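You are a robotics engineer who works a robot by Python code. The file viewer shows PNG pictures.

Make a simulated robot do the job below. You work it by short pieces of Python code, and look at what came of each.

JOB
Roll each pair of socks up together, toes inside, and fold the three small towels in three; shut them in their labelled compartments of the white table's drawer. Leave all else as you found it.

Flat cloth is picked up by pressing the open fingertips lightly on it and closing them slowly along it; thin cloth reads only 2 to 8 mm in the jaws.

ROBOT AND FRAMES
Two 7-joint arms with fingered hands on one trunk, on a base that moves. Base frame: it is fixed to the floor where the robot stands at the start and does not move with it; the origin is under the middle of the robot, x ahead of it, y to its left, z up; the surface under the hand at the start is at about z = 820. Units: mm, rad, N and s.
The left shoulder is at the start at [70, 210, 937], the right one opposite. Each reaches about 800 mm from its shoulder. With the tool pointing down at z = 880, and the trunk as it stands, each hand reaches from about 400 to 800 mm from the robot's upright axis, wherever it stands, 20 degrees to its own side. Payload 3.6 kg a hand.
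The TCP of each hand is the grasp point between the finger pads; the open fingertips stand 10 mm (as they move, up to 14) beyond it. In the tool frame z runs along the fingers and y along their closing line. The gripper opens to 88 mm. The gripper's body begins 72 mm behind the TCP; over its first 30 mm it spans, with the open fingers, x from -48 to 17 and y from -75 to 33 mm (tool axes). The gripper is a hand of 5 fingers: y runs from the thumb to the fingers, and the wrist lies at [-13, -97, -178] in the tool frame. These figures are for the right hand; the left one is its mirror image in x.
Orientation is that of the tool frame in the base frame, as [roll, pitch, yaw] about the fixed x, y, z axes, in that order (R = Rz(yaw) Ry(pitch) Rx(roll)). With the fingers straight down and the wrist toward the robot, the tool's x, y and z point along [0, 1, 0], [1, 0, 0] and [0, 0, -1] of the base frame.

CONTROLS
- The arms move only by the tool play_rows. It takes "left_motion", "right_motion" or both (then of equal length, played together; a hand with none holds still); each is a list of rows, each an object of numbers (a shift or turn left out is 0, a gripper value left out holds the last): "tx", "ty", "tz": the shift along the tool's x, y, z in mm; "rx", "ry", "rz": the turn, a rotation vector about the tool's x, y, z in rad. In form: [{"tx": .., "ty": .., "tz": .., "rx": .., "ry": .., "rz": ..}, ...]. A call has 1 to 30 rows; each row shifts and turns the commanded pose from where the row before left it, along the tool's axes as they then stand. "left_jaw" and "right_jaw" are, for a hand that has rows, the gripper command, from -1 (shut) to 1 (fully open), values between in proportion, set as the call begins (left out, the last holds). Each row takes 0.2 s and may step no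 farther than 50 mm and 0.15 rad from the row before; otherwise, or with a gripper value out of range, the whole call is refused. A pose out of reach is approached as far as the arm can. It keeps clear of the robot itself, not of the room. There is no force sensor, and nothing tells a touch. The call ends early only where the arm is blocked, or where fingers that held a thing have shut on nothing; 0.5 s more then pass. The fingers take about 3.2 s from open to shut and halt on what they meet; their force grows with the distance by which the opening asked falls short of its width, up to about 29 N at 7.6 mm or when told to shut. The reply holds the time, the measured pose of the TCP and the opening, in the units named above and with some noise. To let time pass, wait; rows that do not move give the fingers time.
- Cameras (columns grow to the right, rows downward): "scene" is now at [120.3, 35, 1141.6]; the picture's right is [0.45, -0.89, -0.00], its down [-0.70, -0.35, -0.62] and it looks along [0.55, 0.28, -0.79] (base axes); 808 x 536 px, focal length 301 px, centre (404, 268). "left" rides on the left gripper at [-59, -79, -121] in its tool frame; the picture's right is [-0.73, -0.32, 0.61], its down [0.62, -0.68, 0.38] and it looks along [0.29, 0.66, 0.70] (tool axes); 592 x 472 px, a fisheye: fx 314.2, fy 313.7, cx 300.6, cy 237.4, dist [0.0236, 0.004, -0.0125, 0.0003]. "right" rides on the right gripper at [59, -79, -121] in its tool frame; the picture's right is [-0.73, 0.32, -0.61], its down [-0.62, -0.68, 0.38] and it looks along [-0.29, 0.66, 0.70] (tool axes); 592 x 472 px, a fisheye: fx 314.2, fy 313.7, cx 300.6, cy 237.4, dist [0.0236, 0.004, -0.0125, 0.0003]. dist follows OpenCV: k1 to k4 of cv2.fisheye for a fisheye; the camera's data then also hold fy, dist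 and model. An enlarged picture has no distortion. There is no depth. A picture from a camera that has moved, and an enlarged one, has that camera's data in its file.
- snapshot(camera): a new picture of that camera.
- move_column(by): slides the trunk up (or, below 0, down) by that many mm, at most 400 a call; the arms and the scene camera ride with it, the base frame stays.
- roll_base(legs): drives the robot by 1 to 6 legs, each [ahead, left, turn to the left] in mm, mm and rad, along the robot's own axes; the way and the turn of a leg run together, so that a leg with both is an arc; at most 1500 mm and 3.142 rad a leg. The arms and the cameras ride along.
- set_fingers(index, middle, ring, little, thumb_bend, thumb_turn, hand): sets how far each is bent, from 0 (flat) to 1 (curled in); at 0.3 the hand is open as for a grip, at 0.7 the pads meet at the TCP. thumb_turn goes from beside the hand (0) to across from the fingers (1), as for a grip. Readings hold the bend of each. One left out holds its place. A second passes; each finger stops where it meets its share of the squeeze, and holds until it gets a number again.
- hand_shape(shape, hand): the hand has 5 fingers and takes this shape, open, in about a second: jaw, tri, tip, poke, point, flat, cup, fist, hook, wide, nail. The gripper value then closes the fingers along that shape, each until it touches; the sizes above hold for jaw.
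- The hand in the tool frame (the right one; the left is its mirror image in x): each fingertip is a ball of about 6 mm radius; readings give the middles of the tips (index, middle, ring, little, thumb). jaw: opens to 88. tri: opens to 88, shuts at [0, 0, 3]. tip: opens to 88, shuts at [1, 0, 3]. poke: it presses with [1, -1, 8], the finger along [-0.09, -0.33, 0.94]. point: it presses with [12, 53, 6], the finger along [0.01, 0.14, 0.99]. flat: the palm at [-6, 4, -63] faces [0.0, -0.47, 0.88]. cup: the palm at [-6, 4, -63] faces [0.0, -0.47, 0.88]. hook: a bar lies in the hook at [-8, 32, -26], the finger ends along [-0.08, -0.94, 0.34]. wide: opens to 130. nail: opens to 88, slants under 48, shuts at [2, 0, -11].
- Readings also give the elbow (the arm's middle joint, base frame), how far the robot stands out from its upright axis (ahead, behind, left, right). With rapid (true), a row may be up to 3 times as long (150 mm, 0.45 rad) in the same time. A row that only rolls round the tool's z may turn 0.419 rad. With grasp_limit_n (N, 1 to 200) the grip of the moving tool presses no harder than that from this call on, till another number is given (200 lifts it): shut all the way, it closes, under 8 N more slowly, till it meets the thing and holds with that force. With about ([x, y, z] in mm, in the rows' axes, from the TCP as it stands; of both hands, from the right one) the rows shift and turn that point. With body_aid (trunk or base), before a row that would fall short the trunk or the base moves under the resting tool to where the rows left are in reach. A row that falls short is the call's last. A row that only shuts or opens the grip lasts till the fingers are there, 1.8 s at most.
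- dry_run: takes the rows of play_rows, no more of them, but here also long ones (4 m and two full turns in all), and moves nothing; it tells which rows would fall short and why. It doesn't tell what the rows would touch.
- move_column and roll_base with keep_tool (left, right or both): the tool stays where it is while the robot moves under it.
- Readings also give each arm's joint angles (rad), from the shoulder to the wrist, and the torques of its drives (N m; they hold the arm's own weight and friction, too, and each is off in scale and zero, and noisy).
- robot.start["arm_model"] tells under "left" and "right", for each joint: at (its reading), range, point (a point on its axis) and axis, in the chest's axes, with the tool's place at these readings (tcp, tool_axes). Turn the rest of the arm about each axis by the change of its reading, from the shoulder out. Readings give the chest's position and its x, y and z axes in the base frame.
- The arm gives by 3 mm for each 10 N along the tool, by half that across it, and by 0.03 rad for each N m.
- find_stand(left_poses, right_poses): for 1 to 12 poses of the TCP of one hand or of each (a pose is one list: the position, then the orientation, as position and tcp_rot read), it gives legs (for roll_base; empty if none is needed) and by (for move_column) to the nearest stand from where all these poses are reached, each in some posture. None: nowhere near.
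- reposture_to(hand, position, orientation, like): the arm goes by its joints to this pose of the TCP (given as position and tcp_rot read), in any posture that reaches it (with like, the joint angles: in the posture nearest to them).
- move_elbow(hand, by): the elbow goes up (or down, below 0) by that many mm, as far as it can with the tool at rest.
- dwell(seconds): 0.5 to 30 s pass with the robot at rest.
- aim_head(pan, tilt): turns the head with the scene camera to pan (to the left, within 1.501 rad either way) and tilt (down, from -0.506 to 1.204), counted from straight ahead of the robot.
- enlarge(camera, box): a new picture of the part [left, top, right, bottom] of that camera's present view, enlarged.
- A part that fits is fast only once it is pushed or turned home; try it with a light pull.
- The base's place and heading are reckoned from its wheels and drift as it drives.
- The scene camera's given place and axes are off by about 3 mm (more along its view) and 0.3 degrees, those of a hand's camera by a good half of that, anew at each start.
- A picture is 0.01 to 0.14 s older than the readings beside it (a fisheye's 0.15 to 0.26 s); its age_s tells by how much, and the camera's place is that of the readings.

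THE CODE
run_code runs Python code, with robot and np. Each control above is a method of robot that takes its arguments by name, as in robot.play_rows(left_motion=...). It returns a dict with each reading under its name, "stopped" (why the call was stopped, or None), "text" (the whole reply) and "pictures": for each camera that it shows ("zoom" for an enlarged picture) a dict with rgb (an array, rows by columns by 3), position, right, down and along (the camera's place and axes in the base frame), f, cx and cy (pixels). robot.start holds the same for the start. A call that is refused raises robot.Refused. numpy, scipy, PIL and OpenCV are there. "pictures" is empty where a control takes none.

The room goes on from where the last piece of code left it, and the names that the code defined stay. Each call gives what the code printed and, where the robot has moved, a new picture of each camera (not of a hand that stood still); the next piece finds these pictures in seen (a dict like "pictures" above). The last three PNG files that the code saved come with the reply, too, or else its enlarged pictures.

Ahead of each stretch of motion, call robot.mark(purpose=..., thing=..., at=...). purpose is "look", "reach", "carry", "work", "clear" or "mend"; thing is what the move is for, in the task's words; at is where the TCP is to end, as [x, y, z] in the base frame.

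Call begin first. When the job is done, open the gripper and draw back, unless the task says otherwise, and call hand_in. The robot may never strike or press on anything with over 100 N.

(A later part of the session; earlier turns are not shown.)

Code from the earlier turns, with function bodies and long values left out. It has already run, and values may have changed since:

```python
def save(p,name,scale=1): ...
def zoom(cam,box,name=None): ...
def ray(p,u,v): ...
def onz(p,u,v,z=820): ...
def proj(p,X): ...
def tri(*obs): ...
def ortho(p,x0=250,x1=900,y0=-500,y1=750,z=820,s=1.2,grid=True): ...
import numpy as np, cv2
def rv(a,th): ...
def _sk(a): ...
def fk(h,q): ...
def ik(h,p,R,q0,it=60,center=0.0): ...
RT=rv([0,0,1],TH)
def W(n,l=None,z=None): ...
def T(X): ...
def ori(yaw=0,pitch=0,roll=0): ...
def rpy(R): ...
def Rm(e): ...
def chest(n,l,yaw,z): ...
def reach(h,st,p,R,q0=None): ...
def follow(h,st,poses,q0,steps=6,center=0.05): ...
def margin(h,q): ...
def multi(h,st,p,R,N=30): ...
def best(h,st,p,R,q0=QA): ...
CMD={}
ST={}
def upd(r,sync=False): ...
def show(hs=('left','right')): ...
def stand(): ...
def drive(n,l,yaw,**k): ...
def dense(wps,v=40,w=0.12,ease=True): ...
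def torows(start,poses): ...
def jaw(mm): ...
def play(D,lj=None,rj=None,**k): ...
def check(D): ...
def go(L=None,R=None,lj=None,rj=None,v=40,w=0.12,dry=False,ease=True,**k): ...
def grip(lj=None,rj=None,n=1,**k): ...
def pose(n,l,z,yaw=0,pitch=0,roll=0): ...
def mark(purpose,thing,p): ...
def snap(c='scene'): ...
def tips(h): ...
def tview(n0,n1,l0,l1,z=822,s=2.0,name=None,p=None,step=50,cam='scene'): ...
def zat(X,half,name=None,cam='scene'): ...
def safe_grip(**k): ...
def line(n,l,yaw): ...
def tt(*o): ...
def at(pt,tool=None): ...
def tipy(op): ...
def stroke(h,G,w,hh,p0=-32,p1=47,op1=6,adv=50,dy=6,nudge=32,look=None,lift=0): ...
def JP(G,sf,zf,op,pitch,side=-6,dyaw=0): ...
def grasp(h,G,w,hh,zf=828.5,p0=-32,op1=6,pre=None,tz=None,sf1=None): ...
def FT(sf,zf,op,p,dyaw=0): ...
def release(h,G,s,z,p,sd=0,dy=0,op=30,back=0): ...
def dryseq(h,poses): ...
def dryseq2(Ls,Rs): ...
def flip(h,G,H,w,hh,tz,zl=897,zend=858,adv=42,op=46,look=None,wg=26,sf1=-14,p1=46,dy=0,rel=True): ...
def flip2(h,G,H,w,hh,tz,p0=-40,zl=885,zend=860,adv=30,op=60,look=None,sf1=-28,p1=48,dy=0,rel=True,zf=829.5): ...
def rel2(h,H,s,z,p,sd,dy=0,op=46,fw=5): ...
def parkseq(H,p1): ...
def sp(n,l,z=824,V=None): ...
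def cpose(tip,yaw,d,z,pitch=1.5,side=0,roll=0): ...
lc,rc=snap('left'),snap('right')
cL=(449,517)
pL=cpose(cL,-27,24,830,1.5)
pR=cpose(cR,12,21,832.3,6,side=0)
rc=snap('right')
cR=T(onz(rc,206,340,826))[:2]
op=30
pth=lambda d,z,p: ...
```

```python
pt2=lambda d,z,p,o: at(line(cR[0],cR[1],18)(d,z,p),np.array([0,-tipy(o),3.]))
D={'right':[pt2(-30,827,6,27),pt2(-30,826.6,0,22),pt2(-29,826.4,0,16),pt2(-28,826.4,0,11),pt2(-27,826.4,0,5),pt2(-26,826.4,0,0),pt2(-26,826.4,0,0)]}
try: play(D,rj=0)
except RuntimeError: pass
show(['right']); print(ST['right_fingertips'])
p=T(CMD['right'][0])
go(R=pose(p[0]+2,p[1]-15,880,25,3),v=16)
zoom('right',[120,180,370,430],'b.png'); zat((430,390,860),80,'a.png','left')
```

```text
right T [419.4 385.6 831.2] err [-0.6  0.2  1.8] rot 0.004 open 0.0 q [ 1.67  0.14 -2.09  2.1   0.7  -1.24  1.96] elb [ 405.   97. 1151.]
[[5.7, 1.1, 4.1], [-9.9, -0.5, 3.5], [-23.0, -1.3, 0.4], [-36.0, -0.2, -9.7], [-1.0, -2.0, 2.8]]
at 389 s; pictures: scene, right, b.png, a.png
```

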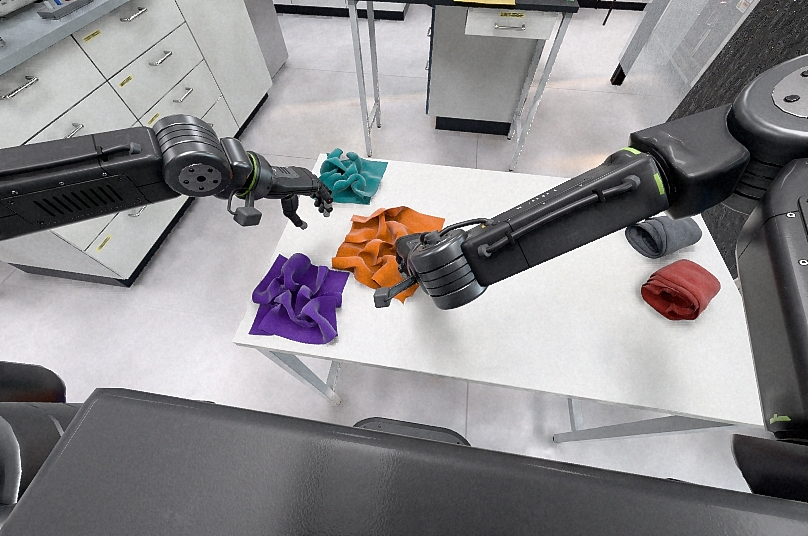

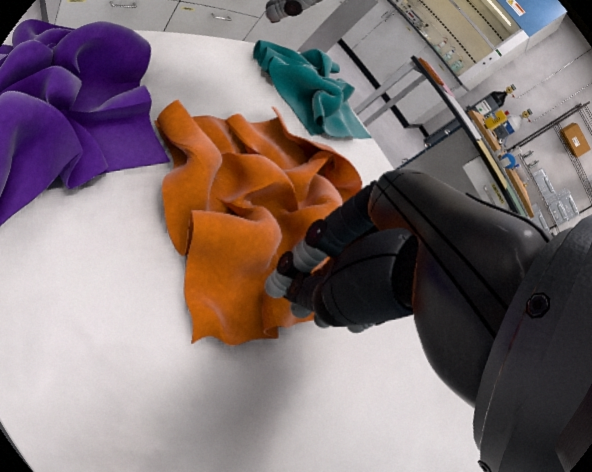

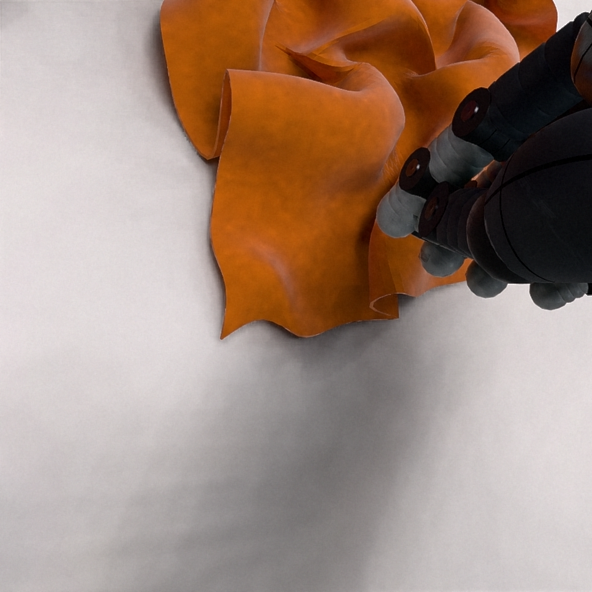

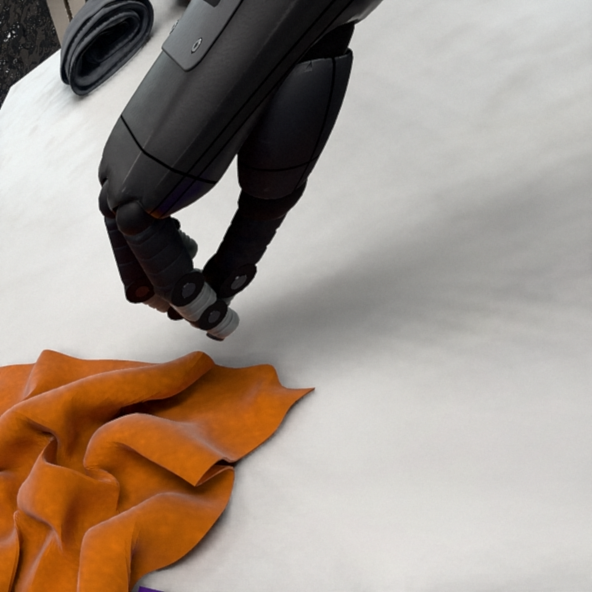

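```python
tview(360,520,300,460,z=824,s=4,name='b.png',cam='right',step=20); tview(360,620,300,560,z=824,s=3,name='a.png',cam='left',step=20)
```

```text
at 389 s; pictures: b.png, a.png
```

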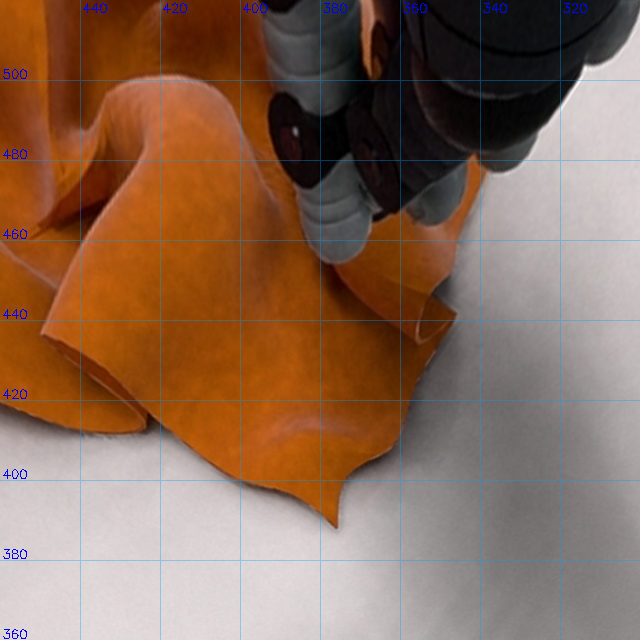

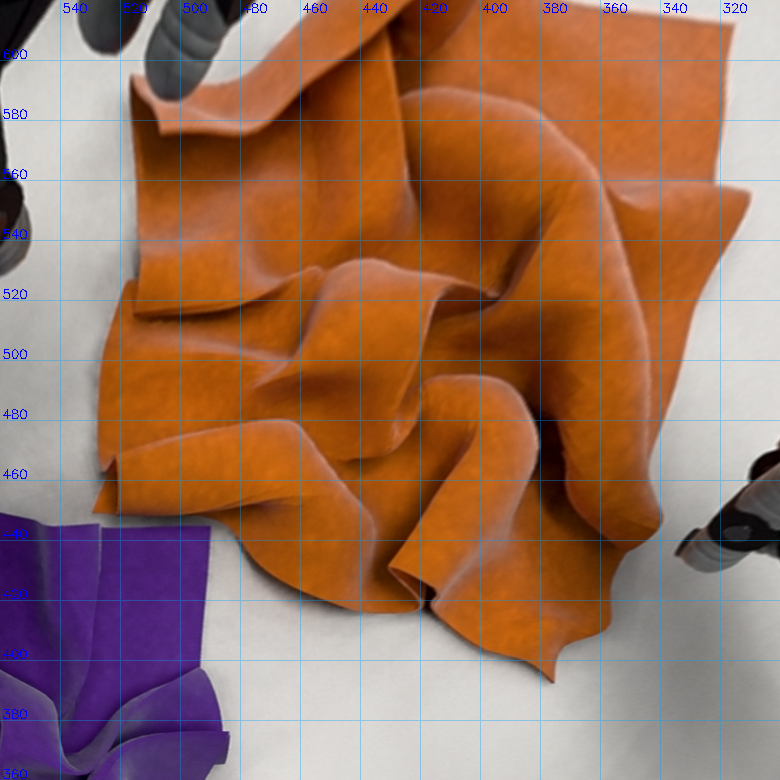

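```python
cR=(390,376); yw=16
mark('mend','orange towel, near right corner',cpose(cR,yw,35,830))
go(R=[cpose(cR,yw,35,866,1.5),cpose(cR,yw,35,850,1.5)],rj=42,v=[3.5,4],grasp_limit_n=6)
print(ST['right_opening'])
go(R=cpose(cR,yw,35,830,1.0),v=10); show(['right'])
for i in range(3):
    safe_grip(rj=0,n=4); print(ST['t'],ST['right_opening'],ST['right_fingertips'],ST['right_joint torques'][4:])
    if i==0: zoom('right',[170,200,370,400],'a.png')
    if ST['right_opening']<6: break
zoom('right',[170,200,370,400],'b.png'); zat((425,385,835),60,'c.png','left')
```

```text
42.2
right T [423.8 385.2 830.7] err [ 0.1 -0.5  0.7] rot 0.004 open 42.2 q [ 1.66  0.13 -2.1   2.09  0.68 -1.27  1.99] elb [ 405.  100. 1150.]
395.4 0.0 [[5.0, 1.9, 3.0], [-9.0, 3.3, 4.7], [-22.5, -0.4, 0.3], [-36.4, 0.4, -10.7], [-0.9, -10.4, 4.9]] [0.05, -0.02, -0.11]
at 395 s; pictures: scene, right, a.png, b.png, c.png
```

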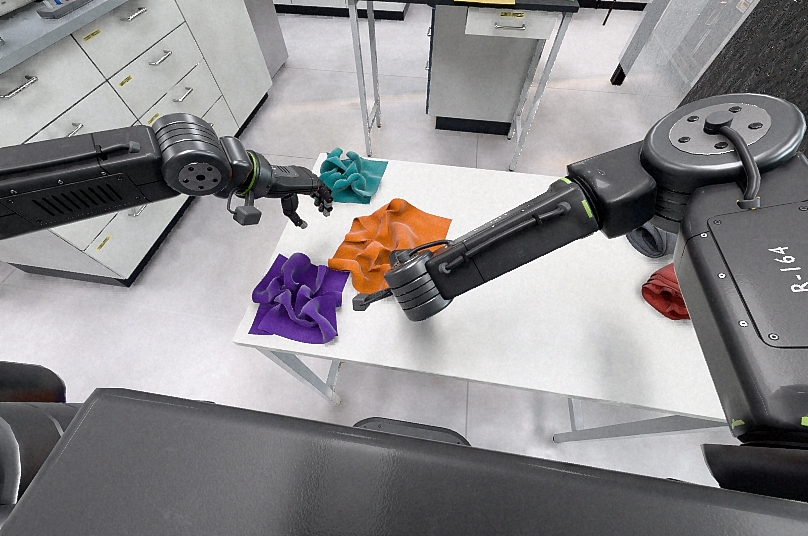

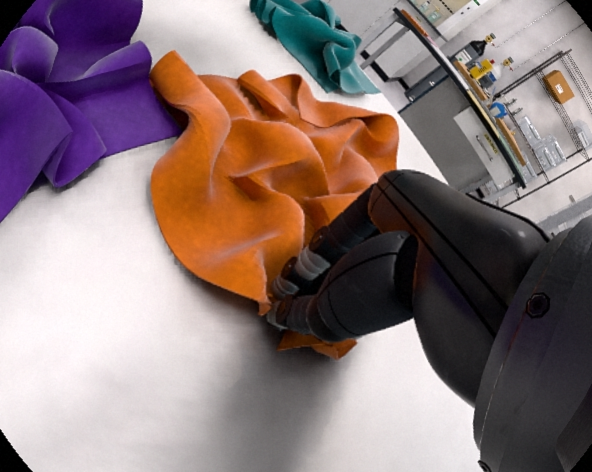

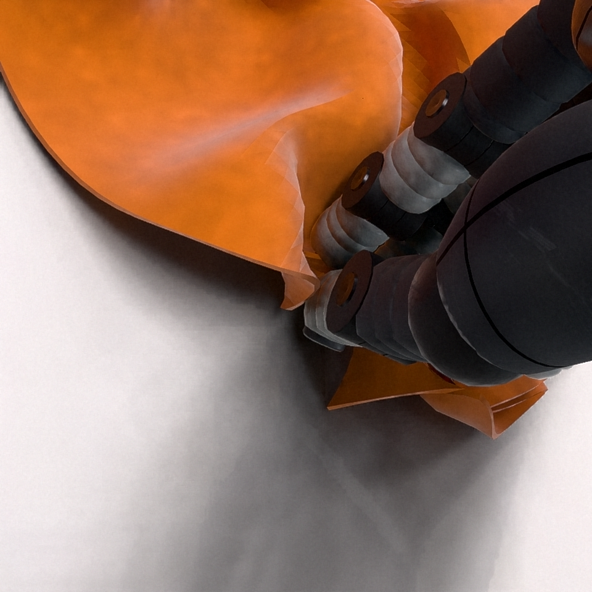

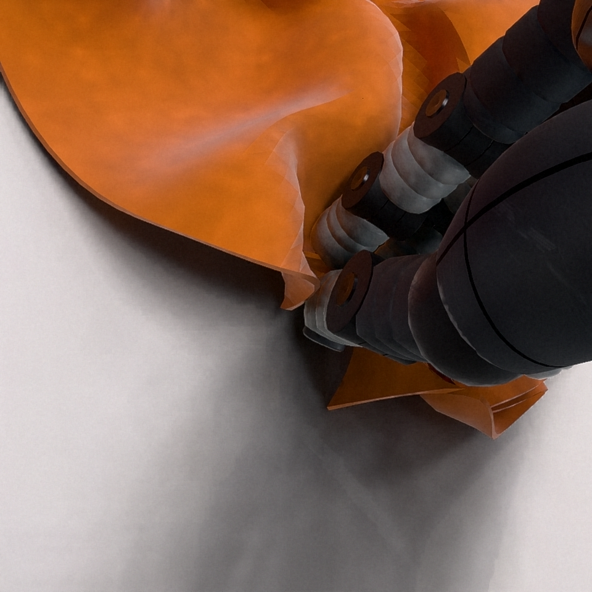

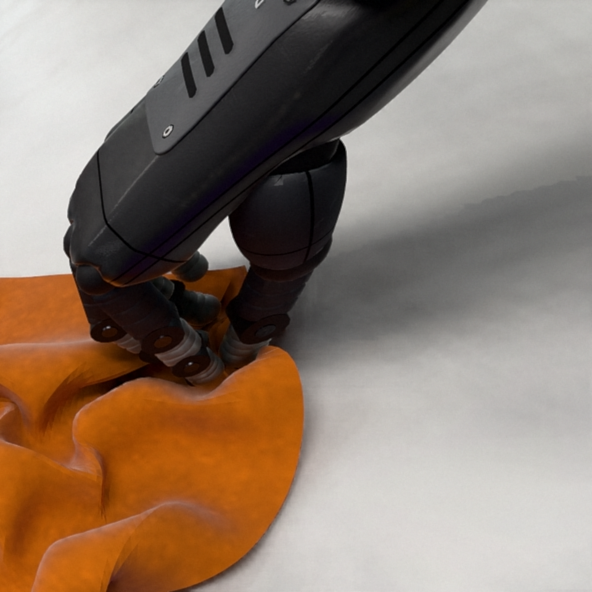

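```python
mark('carry','orange towel',pose(440,200,900))
go(R=[pose(426,370,880,25,3),pose(436,300,920,35,5),pose(440,230,900,40,5)],v=22)
show(['right'])
V=tview(300,720,150,600,z=824,s=2,name='a.png'); zoom('right',[120,150,400,430],'b.png')
```

```text
right T [439.6 228.8 899.2] err [-0.4 -1.2 -0.8] rot 0.002 open 0.0 q [ 1.92  0.9  -2.24  2.4   0.66 -0.73  1.24] elb [ 300. -112. 1192.]
at 398 s; pictures: scene, right, a.png, b.png
```

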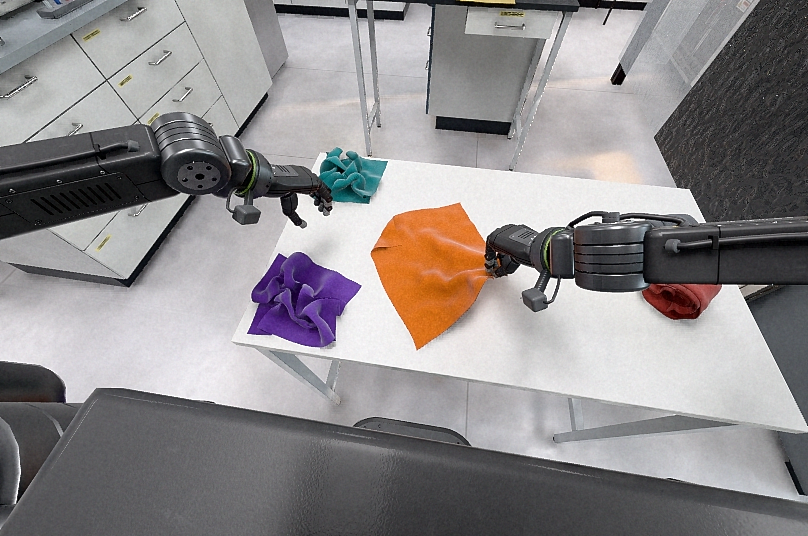

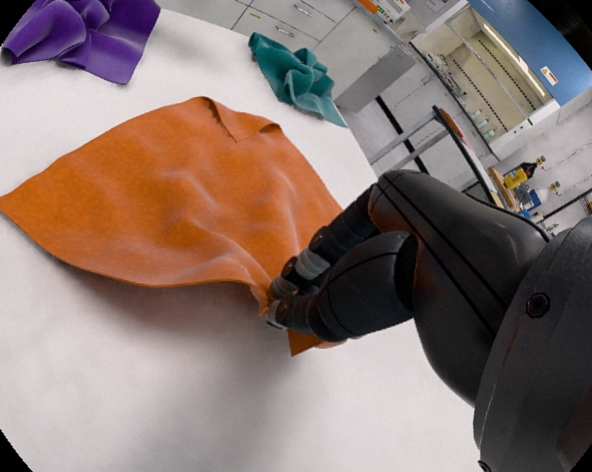

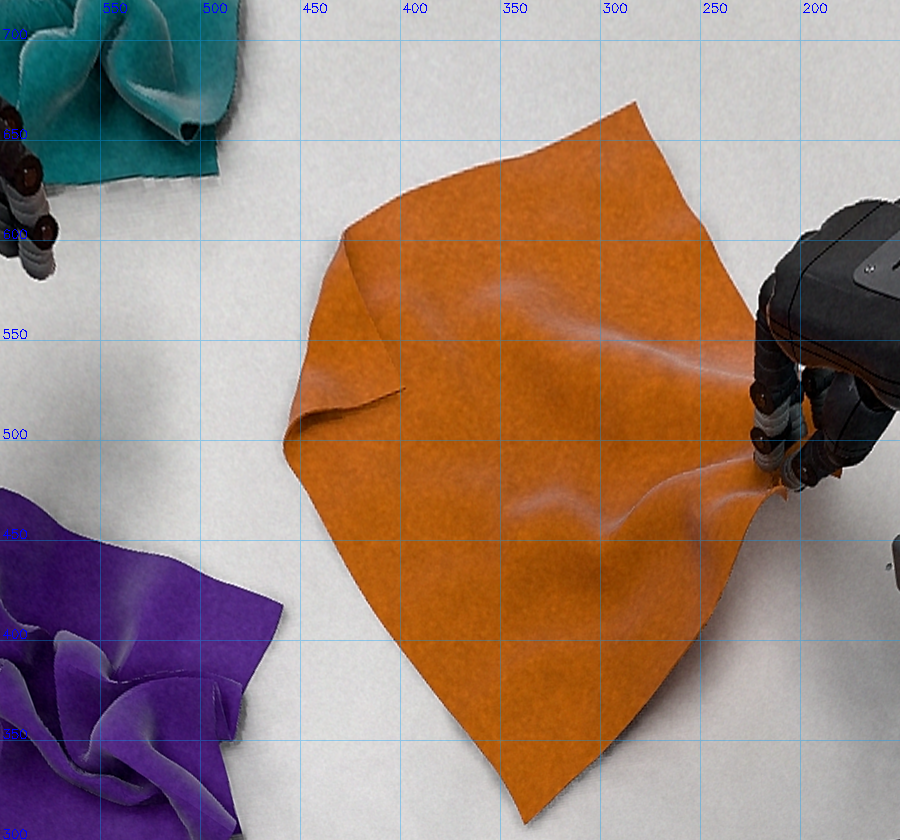

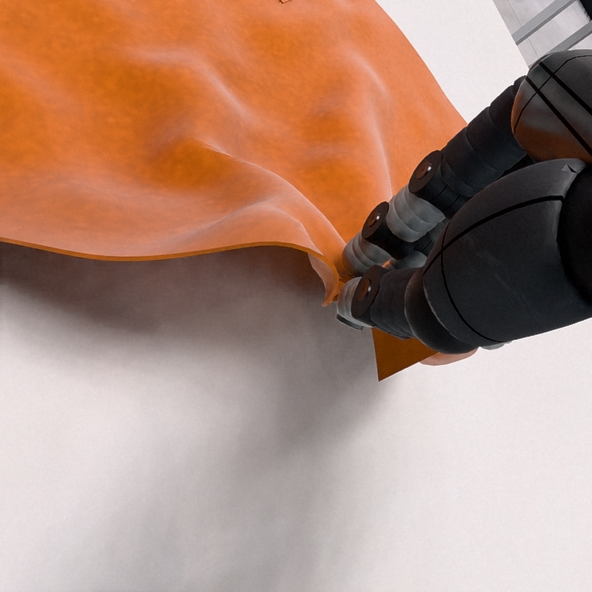

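```python
cL=(308,337)
for yw in(-15,-25,-35,-45):
    t=dryseq('left',[cpose(cL,yw,40,900),cpose(cL,yw,40,830)]); print(yw,t[:150])
    if t.startswith('every'): break
ax=line(cL[0],cL[1],-8)
def LP_(z,p=1.0):
    th=T(ax(15,0)[0])[:2]; return line(th[0],th[1],yw)(27,z,p)
mark('reach','orange towel, near left corner',LP_(830))
go(L=[pose(400,400,920,-35,0),LP_(870),LP_(852)],lj=42,v=[35,25,10],grasp_limit_n=6)
show(['left'])
tview(280,420,260,420,z=823,s=4,name='a.png',cam='left',step=20)
```

```text
-15 left hand would fall short: row 1, 2 (row 1: joint 4 at its end (1 is at the shoulder); short by 138.0 mm and 0.244 rad; another posture of the arm re
-25 left hand would fall short: row 1, 2 (row 1: joint 4 at its end (1 is at the shoulder); short by 132.0 mm and 0.122 rad; another posture of the arm re
-35 left hand would fall short: row 1, 2 (row 1: joint 4 at its end (1 is at the shoulder); short by 125.0 mm and 0.052 rad; another posture of the arm re
-45 left hand would fall short: row 1 (row 1: joint 4 at its end (1 is at the shoulder); short by 114.0 mm and 0.035 rad; another posture of the arm reach
left hand would fall short: row 7 (row 7: joint 4 at its end (1 is at the shoulder); short by 10.0 mm and 0.017 rad; another posture of the arm reaches the last pose; with body_aid the robot looks for a place from which the rows are in reach)
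left fingertips at the last pose, as now bent (base frame): [[417.0, 197.0, 848.0], [430.0, 205.0, 847.0], [442.0, 211.0, 851.0], [454.0, 216.0, 862.0], [401.0, 237.0, 847.0]]
Traceback (most recent call last):
  File "code98", line 9, in <module>
    go(L=[pose(400,400,920,-35,0),LP_(870),LP_(852)],lj=42,v=[35,25,10],grasp_limit_n=6)
    ~~^^^^^^^^^^^^^^^^^^^^^^^^^^^^^^^^^^^^^^^^^^^^^^^^^^^^^^^^^^^^^^^^^^^^^^^^^^^^^^^^^^
RuntimeError: unreachable
at 398 s; pictures: scene
```

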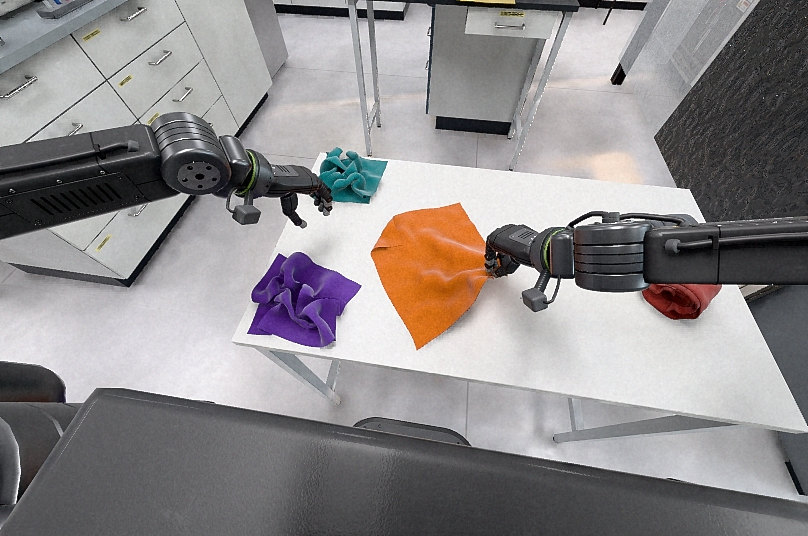

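```python
mark('reach','orange towel, near left corner',LP_(830))
drive(-35,170,0,keep_tool='right')
upd(robot.aim_head(pan=0.0,tilt=0.92),True)
print(stand()); show()
V=tview(270,720,100,520,z=823,s=2,name='a.png')
for yw in(-15,-25,-35,-45):
    t=dryseq('left',[LP_(870),LP_(830)]); print(yw,t[:150])
```

```text
(np.float64(-42.16343179591816), np.float64(167.69739121164335), np.float64(0.06875493541569758), 1136.6)
left T [412.  389.1 933.5] err [0. 0. 0.] rot 0.000 open 29.6 q [ 1.71  1.33 -1.83  2.21  1.35 -0.77  0.26] elb [ 129.  669. 1143.]
right T [437.8 228.  899.5] err [0. 0. 0.] rot 0.000 open 0.0 q [ 1.8   0.33 -2.04  1.95  0.83 -0.78  1.35] elb [ 324. -118. 1193.]
-15 every row is in reach
-25 every row is in reach
-35 every row is in reach
-45 every row is in reach
at 403 s; pictures: scene, left, a.png
```

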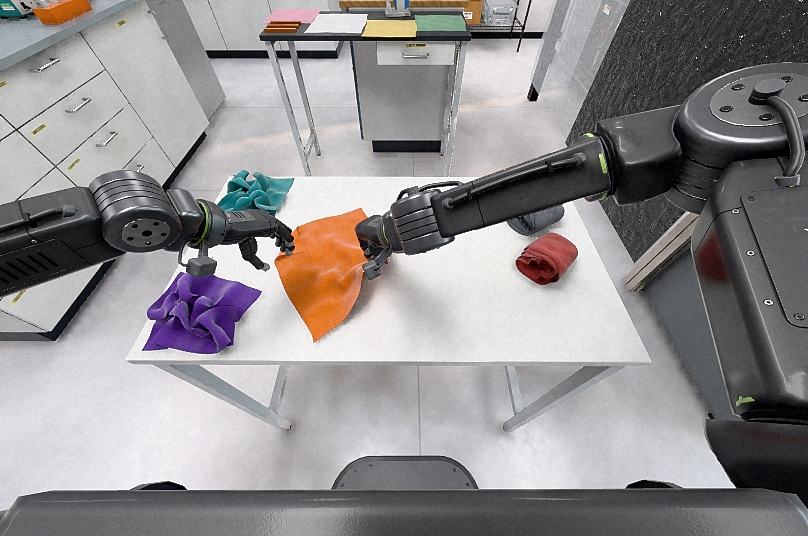

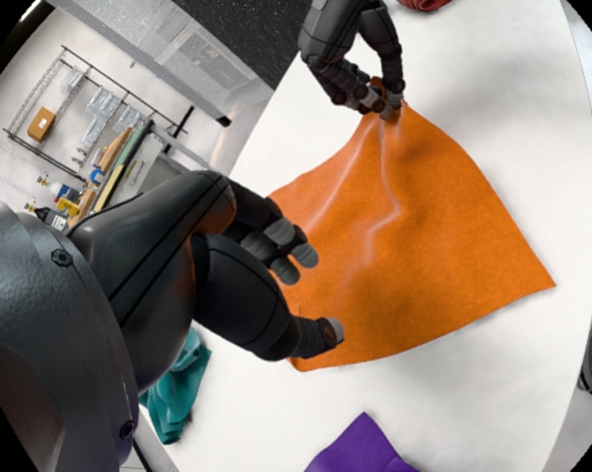

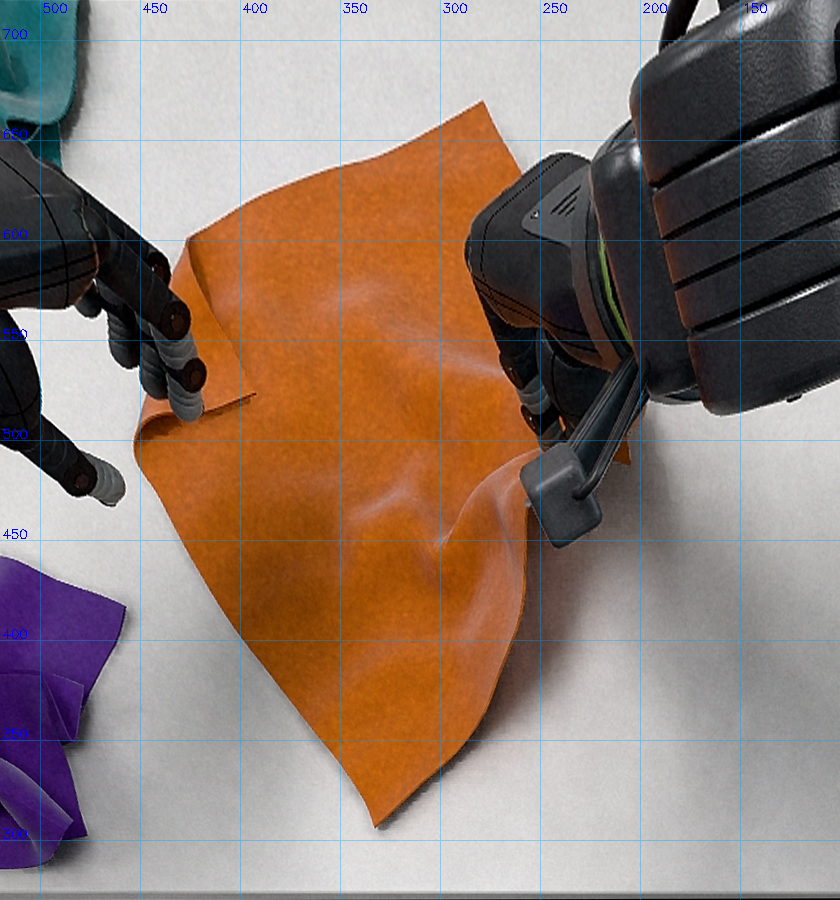

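```python
cL=T(onz(seen['left'],556,286,823))[:2]; print(cL)
cL=(cL+np.array([307,332]))/2; yw=-15
ax=line(cL[0],cL[1],-5)
go(L=[LP_(880),LP_(852)],lj=42,v=[25,10],grasp_limit_n=6)
print(ST['left_opening'])
go(L=LP_(830),v=10); show(['left'])
zoom('left',[220,200,420,400],'a.png')
safe_grip(lj=0,n=4); print(ST['left_opening'],ST['left_fingertips'])
zoom('left',[220,200,420,400],'b.png')
```

```text
[305.83 329.65]
left hand would fall short: row 5 (row 5: joint 4 at its end (1 is at the shoulder); short by 5.0 mm and 0.035 rad; another posture of the arm reaches the last pose; with body_aid the robot looks for a place from which the rows are in reach)
left fingertips at the last pose, as now bent (base frame): [[434.0, 207.0, 849.0], [442.0, 220.0, 848.0], [448.0, 231.0, 852.0], [456.0, 242.0, 863.0], [400.0, 234.0, 849.0]]
Traceback (most recent call last):
  File "code100", line 4, in <module>
    go(L=[LP_(880),LP_(852)],lj=42,v=[25,10],grasp_limit_n=6)
    ~~^^^^^^^^^^^^^^^^^^^^^^^^^^^^^^^^^^^^^^^^^^^^^^^^^^^^^^^
RuntimeError: unreachable
at 403 s; pictures: scene
```

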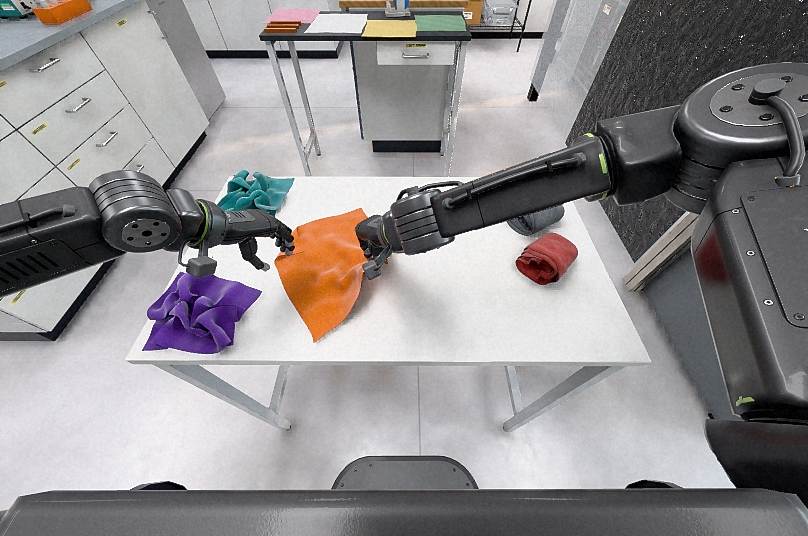

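```python
yw=-24
go(L=[pose(365,340,875,-30,0),LP_(850)],lj=42,v=[22,8],grasp_limit_n=6)
print(ST['left_opening'])
go(L=LP_(830),v=10); show(['left'])
zoom('left',[220,200,420,400],'a.png')
safe_grip(lj=0,n=4); print(ST['left_opening'],ST['left_fingertips'])
zoom('left',[220,200,420,400],'b.png')
```

```text
39.9
left T [345.6 318.3 830.9] err [-0.4 -0.2  0.9] rot 0.004 open 40.1 q [ 1.36  1.11 -1.9   2.44  0.46 -1.02  1.25] elb [ 185.  640. 1094.]
0.0 [[-5.0, 3.5, 4.5], [8.9, 0.8, 5.0], [24.1, -2.7, -0.1], [35.5, -0.3, -9.4], [0.8, -8.3, 3.7]]
at 410 s; pictures: scene, left, a.png, b.png
```

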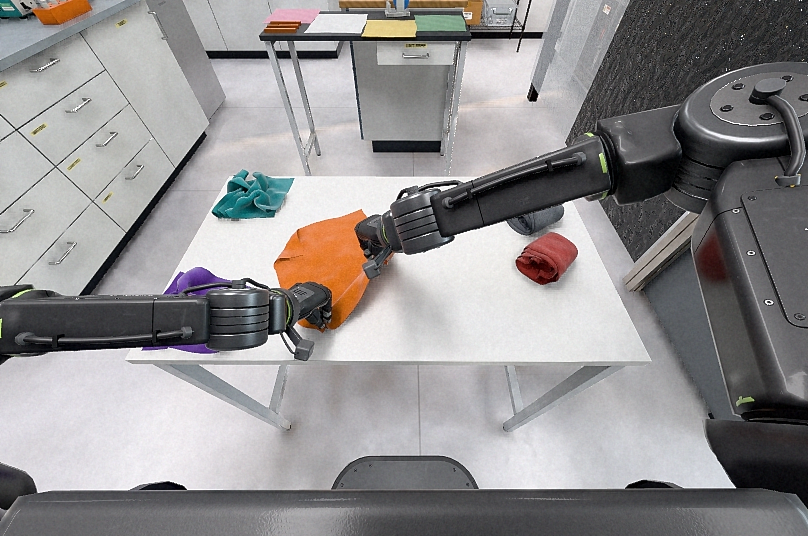

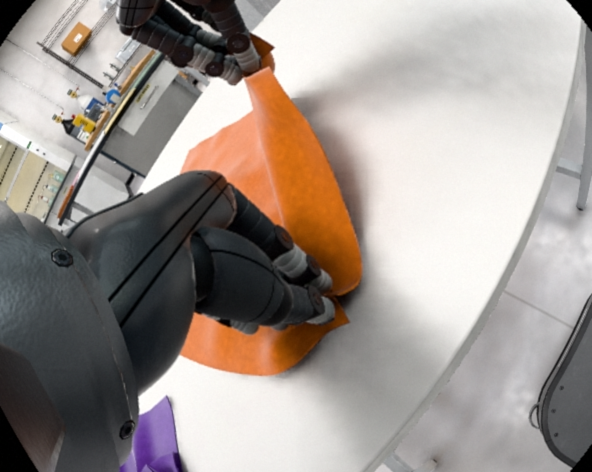

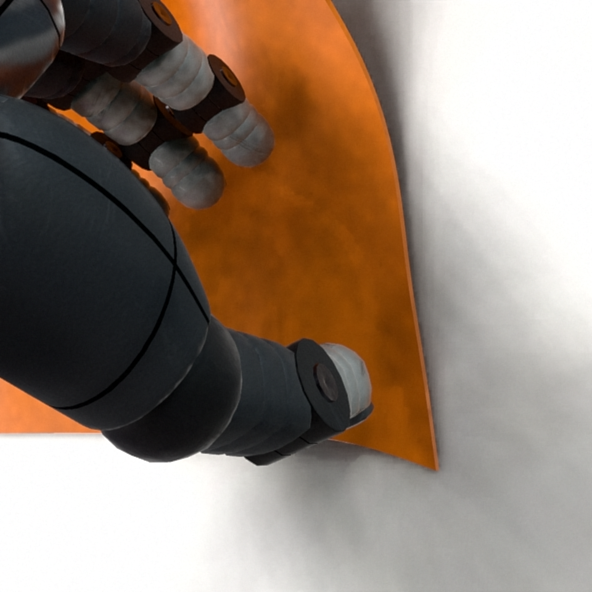

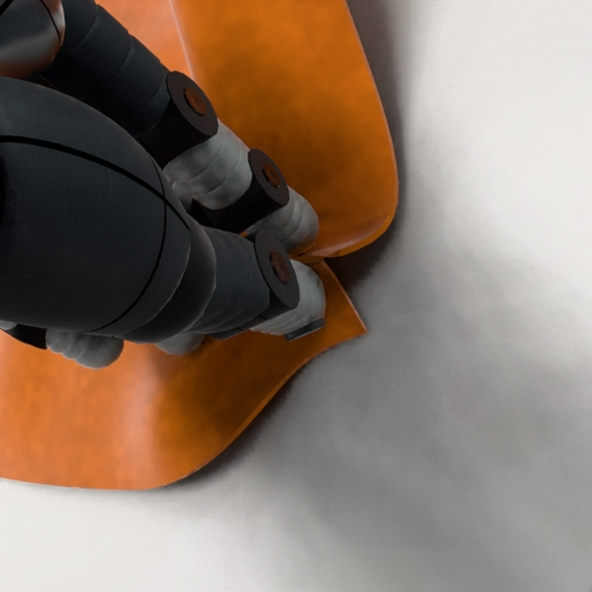

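```python
mark('carry','orange towel',pose(560,50,1140))
Lp=[pose(385,310,900,-30,4),pose(480,265,1020,-34,22),pose(560,212,1140,-32,42)]
Rp=[pose(455,200,930,38,8),pose(510,115,1030,36,24),pose(560,48,1140,32,42)]
go(L=Lp,R=Rp,v=28)
show()
zat((560,130,1000),230,'a.png')
```

```text
left T [ 560.3  209.7 1140.1] err [ 0.3 -2.3  0.1] rot 0.003 open 0.0 q [ 1.69  0.79 -1.48  1.95  0.63 -0.69  1.11] elb [ 263.  576. 1167.]
right T [ 560.2   47.2 1139.2] err [ 0.2 -0.8 -0.8] rot 0.003 open 0.0 q [ 2.04  0.98 -1.91  1.97  0.64 -0.41  1.23] elb [ 207. -283. 1214.]
at 413 s; pictures: scene, right, left, a.png
```

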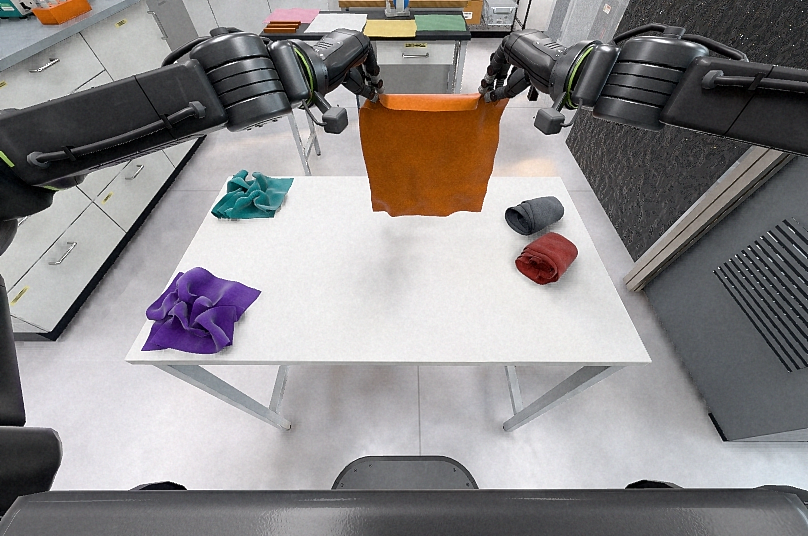

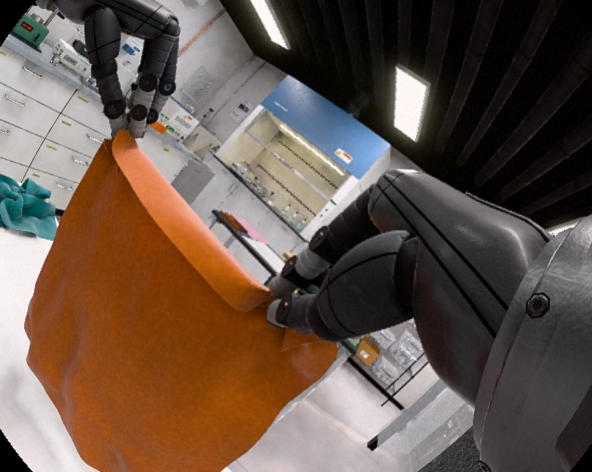

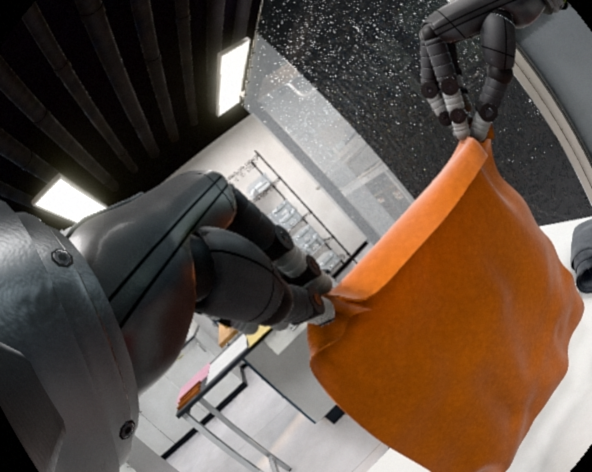

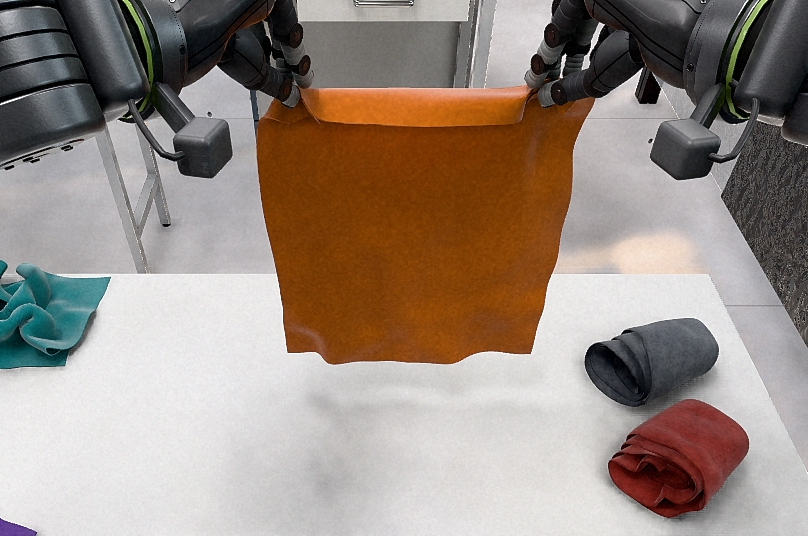

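```python
zs=zat((560,130,1000),230)
lc,rc=snap('left'),snap('right')
def onn(p,u,v,n):
    o,d=ray(p,u,v); o=T(o); d=d@RT; return o+d*(n-o[0])/d[0]
for nm,uv in dict(BL=(287,352),BR=(531,353),midL=(257,145),midR=(572,190),top=(420,88),hem=(420,127)).items(): print(nm,onn(zs,*uv,565).round())
print('BL',tt((zs,287,352),(rc,25,322))); print('BR',tt((zs,531,353),(lc,583,303)))
print('hem',tt((zs,322,122),(rc,114,158),(lc,366,300)))
zoom('left',[280,120,592,472],'a.png'); zoom('right',[0,110,360,472],'b.png')
```

```text
BL [565. 235. 904.]
BR [565.   6. 904.]
midL [ 565.  240. 1099.]
midR [ 565.    9. 1065.]
top [ 565.  127. 1137.]
hem [ 565.  125. 1111.]
BL (array([587.8, 238.7, 885.5]), [1.6, 1.6])
BR (array([582.6,  -1.2, 892.5]), [4.4, 4.4])
hem (array([ 550.4,  192.8, 1120.9]), [0.8, 2.7, 2.1])
at 416 s; pictures: a.png, b.png
```

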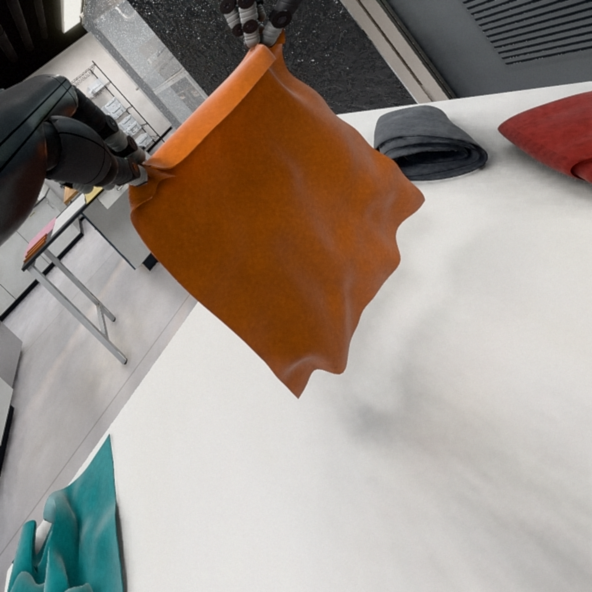

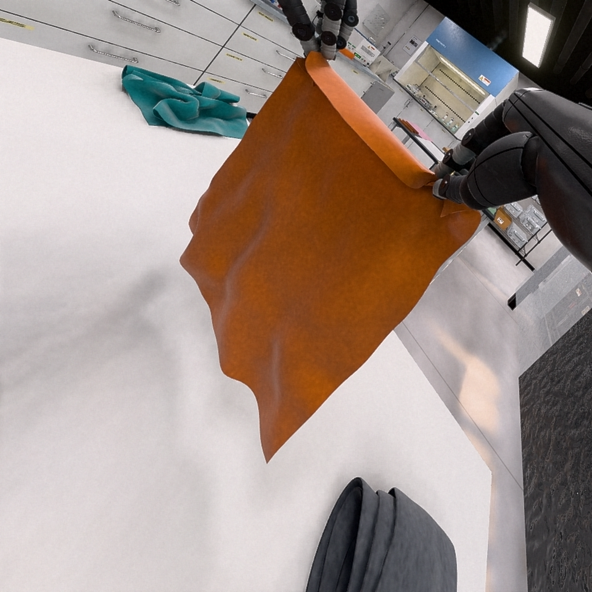

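```python
def pair(n,z,pitch,lc,half,yaw=32): return pose(n,lc+half,z,-yaw,pitch),pose(n,lc-half,z,yaw,pitch)
def go2(seq,lc,half,**k):
    P=[pair(s[0],s[1],s[2],lc,half,*(s[3:4])) for s in seq]
    return go(L=[p[0] for p in P],R=[p[1] for p in P],**k)
for F in(560,580,600):
    n0=F-226
    seq=[(F+5,1085,36),(F-50,1030,26),(F-120,970,12,36),(F-185,915,0,42),(n0,890,-8,45),(n0+35,880,-8,42),(F-160,858,-5,40),(F-150,842,0,40)]
    print(F); go2(seq,112,80,dry=True,v=25)
```

```text
560
20 rows ok
580
20 rows ok
600
20 rows ok
at 416 s; pictures: scene
```

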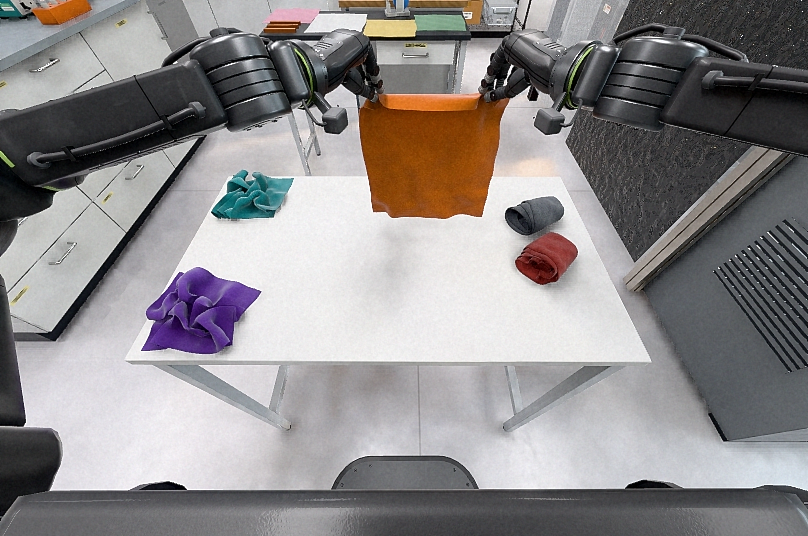

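```python
import inspect
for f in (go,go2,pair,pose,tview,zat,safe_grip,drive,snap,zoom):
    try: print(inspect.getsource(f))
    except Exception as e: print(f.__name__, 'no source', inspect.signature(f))
show()
p=snap('scene')
save(p['rgb'],'s.png') if False else None
from PIL import Image
Image.fromarray(p['rgb']).save('s.png')
```

```text
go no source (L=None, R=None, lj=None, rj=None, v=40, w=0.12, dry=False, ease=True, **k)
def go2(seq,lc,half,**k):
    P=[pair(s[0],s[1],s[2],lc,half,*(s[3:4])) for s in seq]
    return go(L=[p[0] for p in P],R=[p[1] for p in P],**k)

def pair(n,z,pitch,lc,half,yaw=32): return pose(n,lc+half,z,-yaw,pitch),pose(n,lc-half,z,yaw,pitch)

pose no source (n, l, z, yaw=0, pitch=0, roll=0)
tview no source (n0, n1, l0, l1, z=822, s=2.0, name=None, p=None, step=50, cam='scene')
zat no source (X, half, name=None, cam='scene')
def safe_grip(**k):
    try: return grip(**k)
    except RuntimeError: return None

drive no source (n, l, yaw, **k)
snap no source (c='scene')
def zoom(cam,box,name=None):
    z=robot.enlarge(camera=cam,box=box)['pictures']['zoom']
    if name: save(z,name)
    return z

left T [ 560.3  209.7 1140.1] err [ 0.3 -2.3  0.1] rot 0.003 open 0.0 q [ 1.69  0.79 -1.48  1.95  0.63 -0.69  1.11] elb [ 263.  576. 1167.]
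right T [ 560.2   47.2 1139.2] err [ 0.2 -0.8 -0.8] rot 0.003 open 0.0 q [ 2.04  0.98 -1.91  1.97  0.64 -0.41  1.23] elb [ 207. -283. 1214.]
at 416 s; pictures: s.png
```

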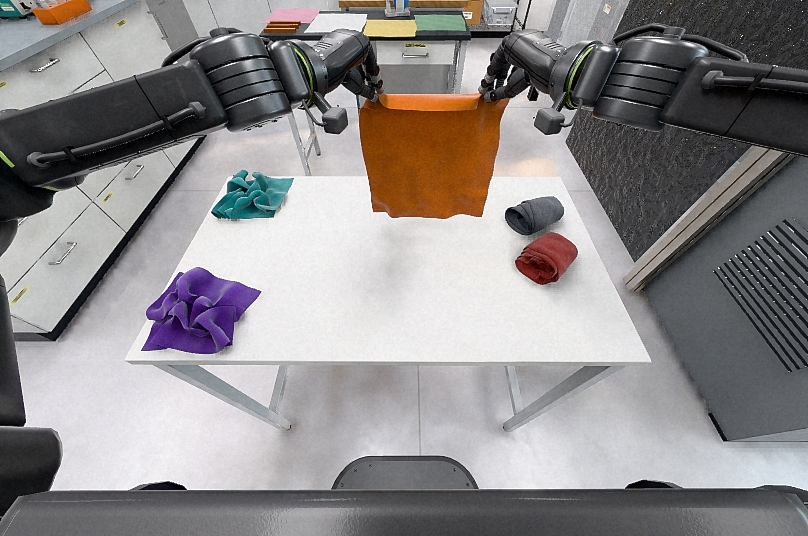

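```python
F=570; n0=F-226
seq=[(F+5,1085,36),(F-50,1030,26),(F-120,970,12,36),(F-185,915,0,42),(n0,893,-8,45)]
mark('work','orange towel: lay down for the first fold',pair(n0,893,-8,112,80,45)[1])
go2(seq,112,80,v=25)
show()
tv=tview(280,680,-80,320,s=2,name='t.png')
```

```text
left T [344.4 190.9 893.2] err [ 0.4 -1.1  0.2] rot 0.004 open 0.0 q [ 1.63  0.64 -1.82  2.28  1.02 -1.07  1.02] elb [ 293.  537. 1143.]
right T [343.3  31.3 893.2] err [-0.7 -0.7  0.2] rot 0.004 open 0.0 q [ 1.91  1.   -2.16  2.39  1.12 -0.83  0.76] elb [ 210. -289. 1183.]
at 420 s; pictures: scene, right, left, t.png
```

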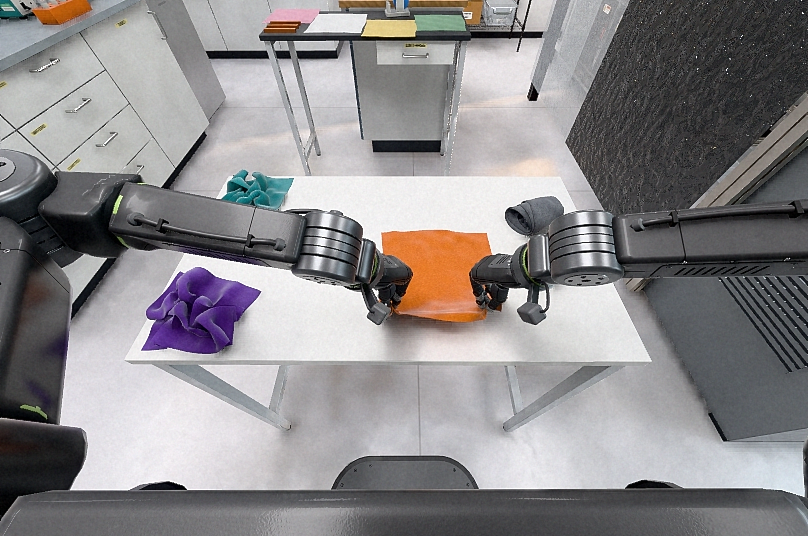

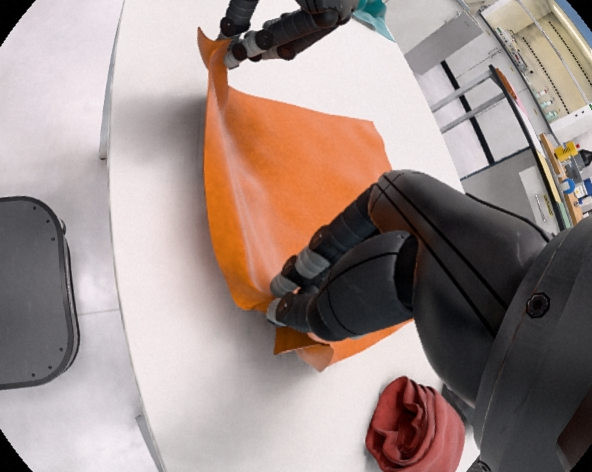

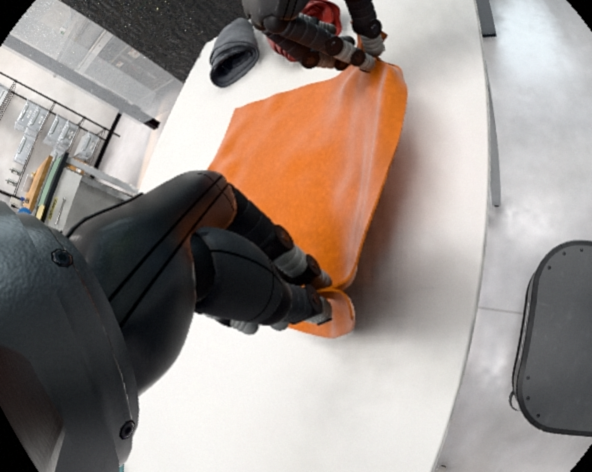

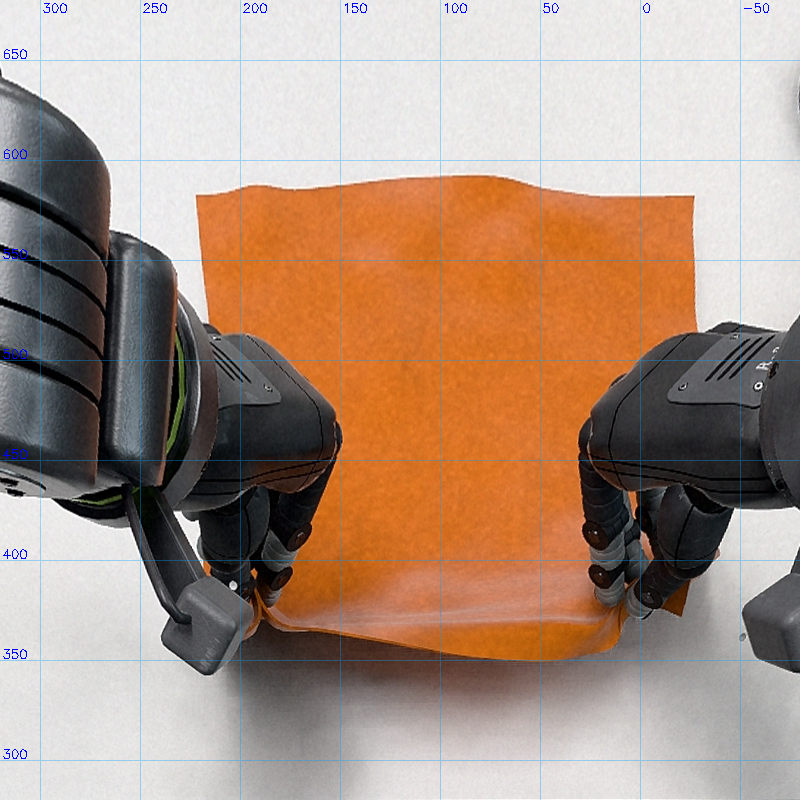

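```python
seq=[(378,884,-8,42),(415,866,-5,40),(433,847,0,40)]
mark('work','orange towel: first fold',pair(433,847,0,111,80,40)[1])
go2(seq,111,80,v=18)
show()
tv=tview(280,680,-80,320,s=2,name='t.png')
```

```text
left T [433.6 190.8 846.7] err [ 0.6 -0.2 -0.3] rot 0.003 open 0.0 q [ 1.49  0.62 -1.84  2.    0.82 -0.87  0.98] elb [ 292.  535. 1107.]
right T [432.4  30.9 847.5] err [-0.6 -0.1  0.5] rot 0.004 open 0.0 q [ 1.7   0.93 -2.11  2.09  0.93 -0.62  0.8 ] elb [ 234. -273. 1148.]
at 422 s; pictures: scene, right, left, t.png
```

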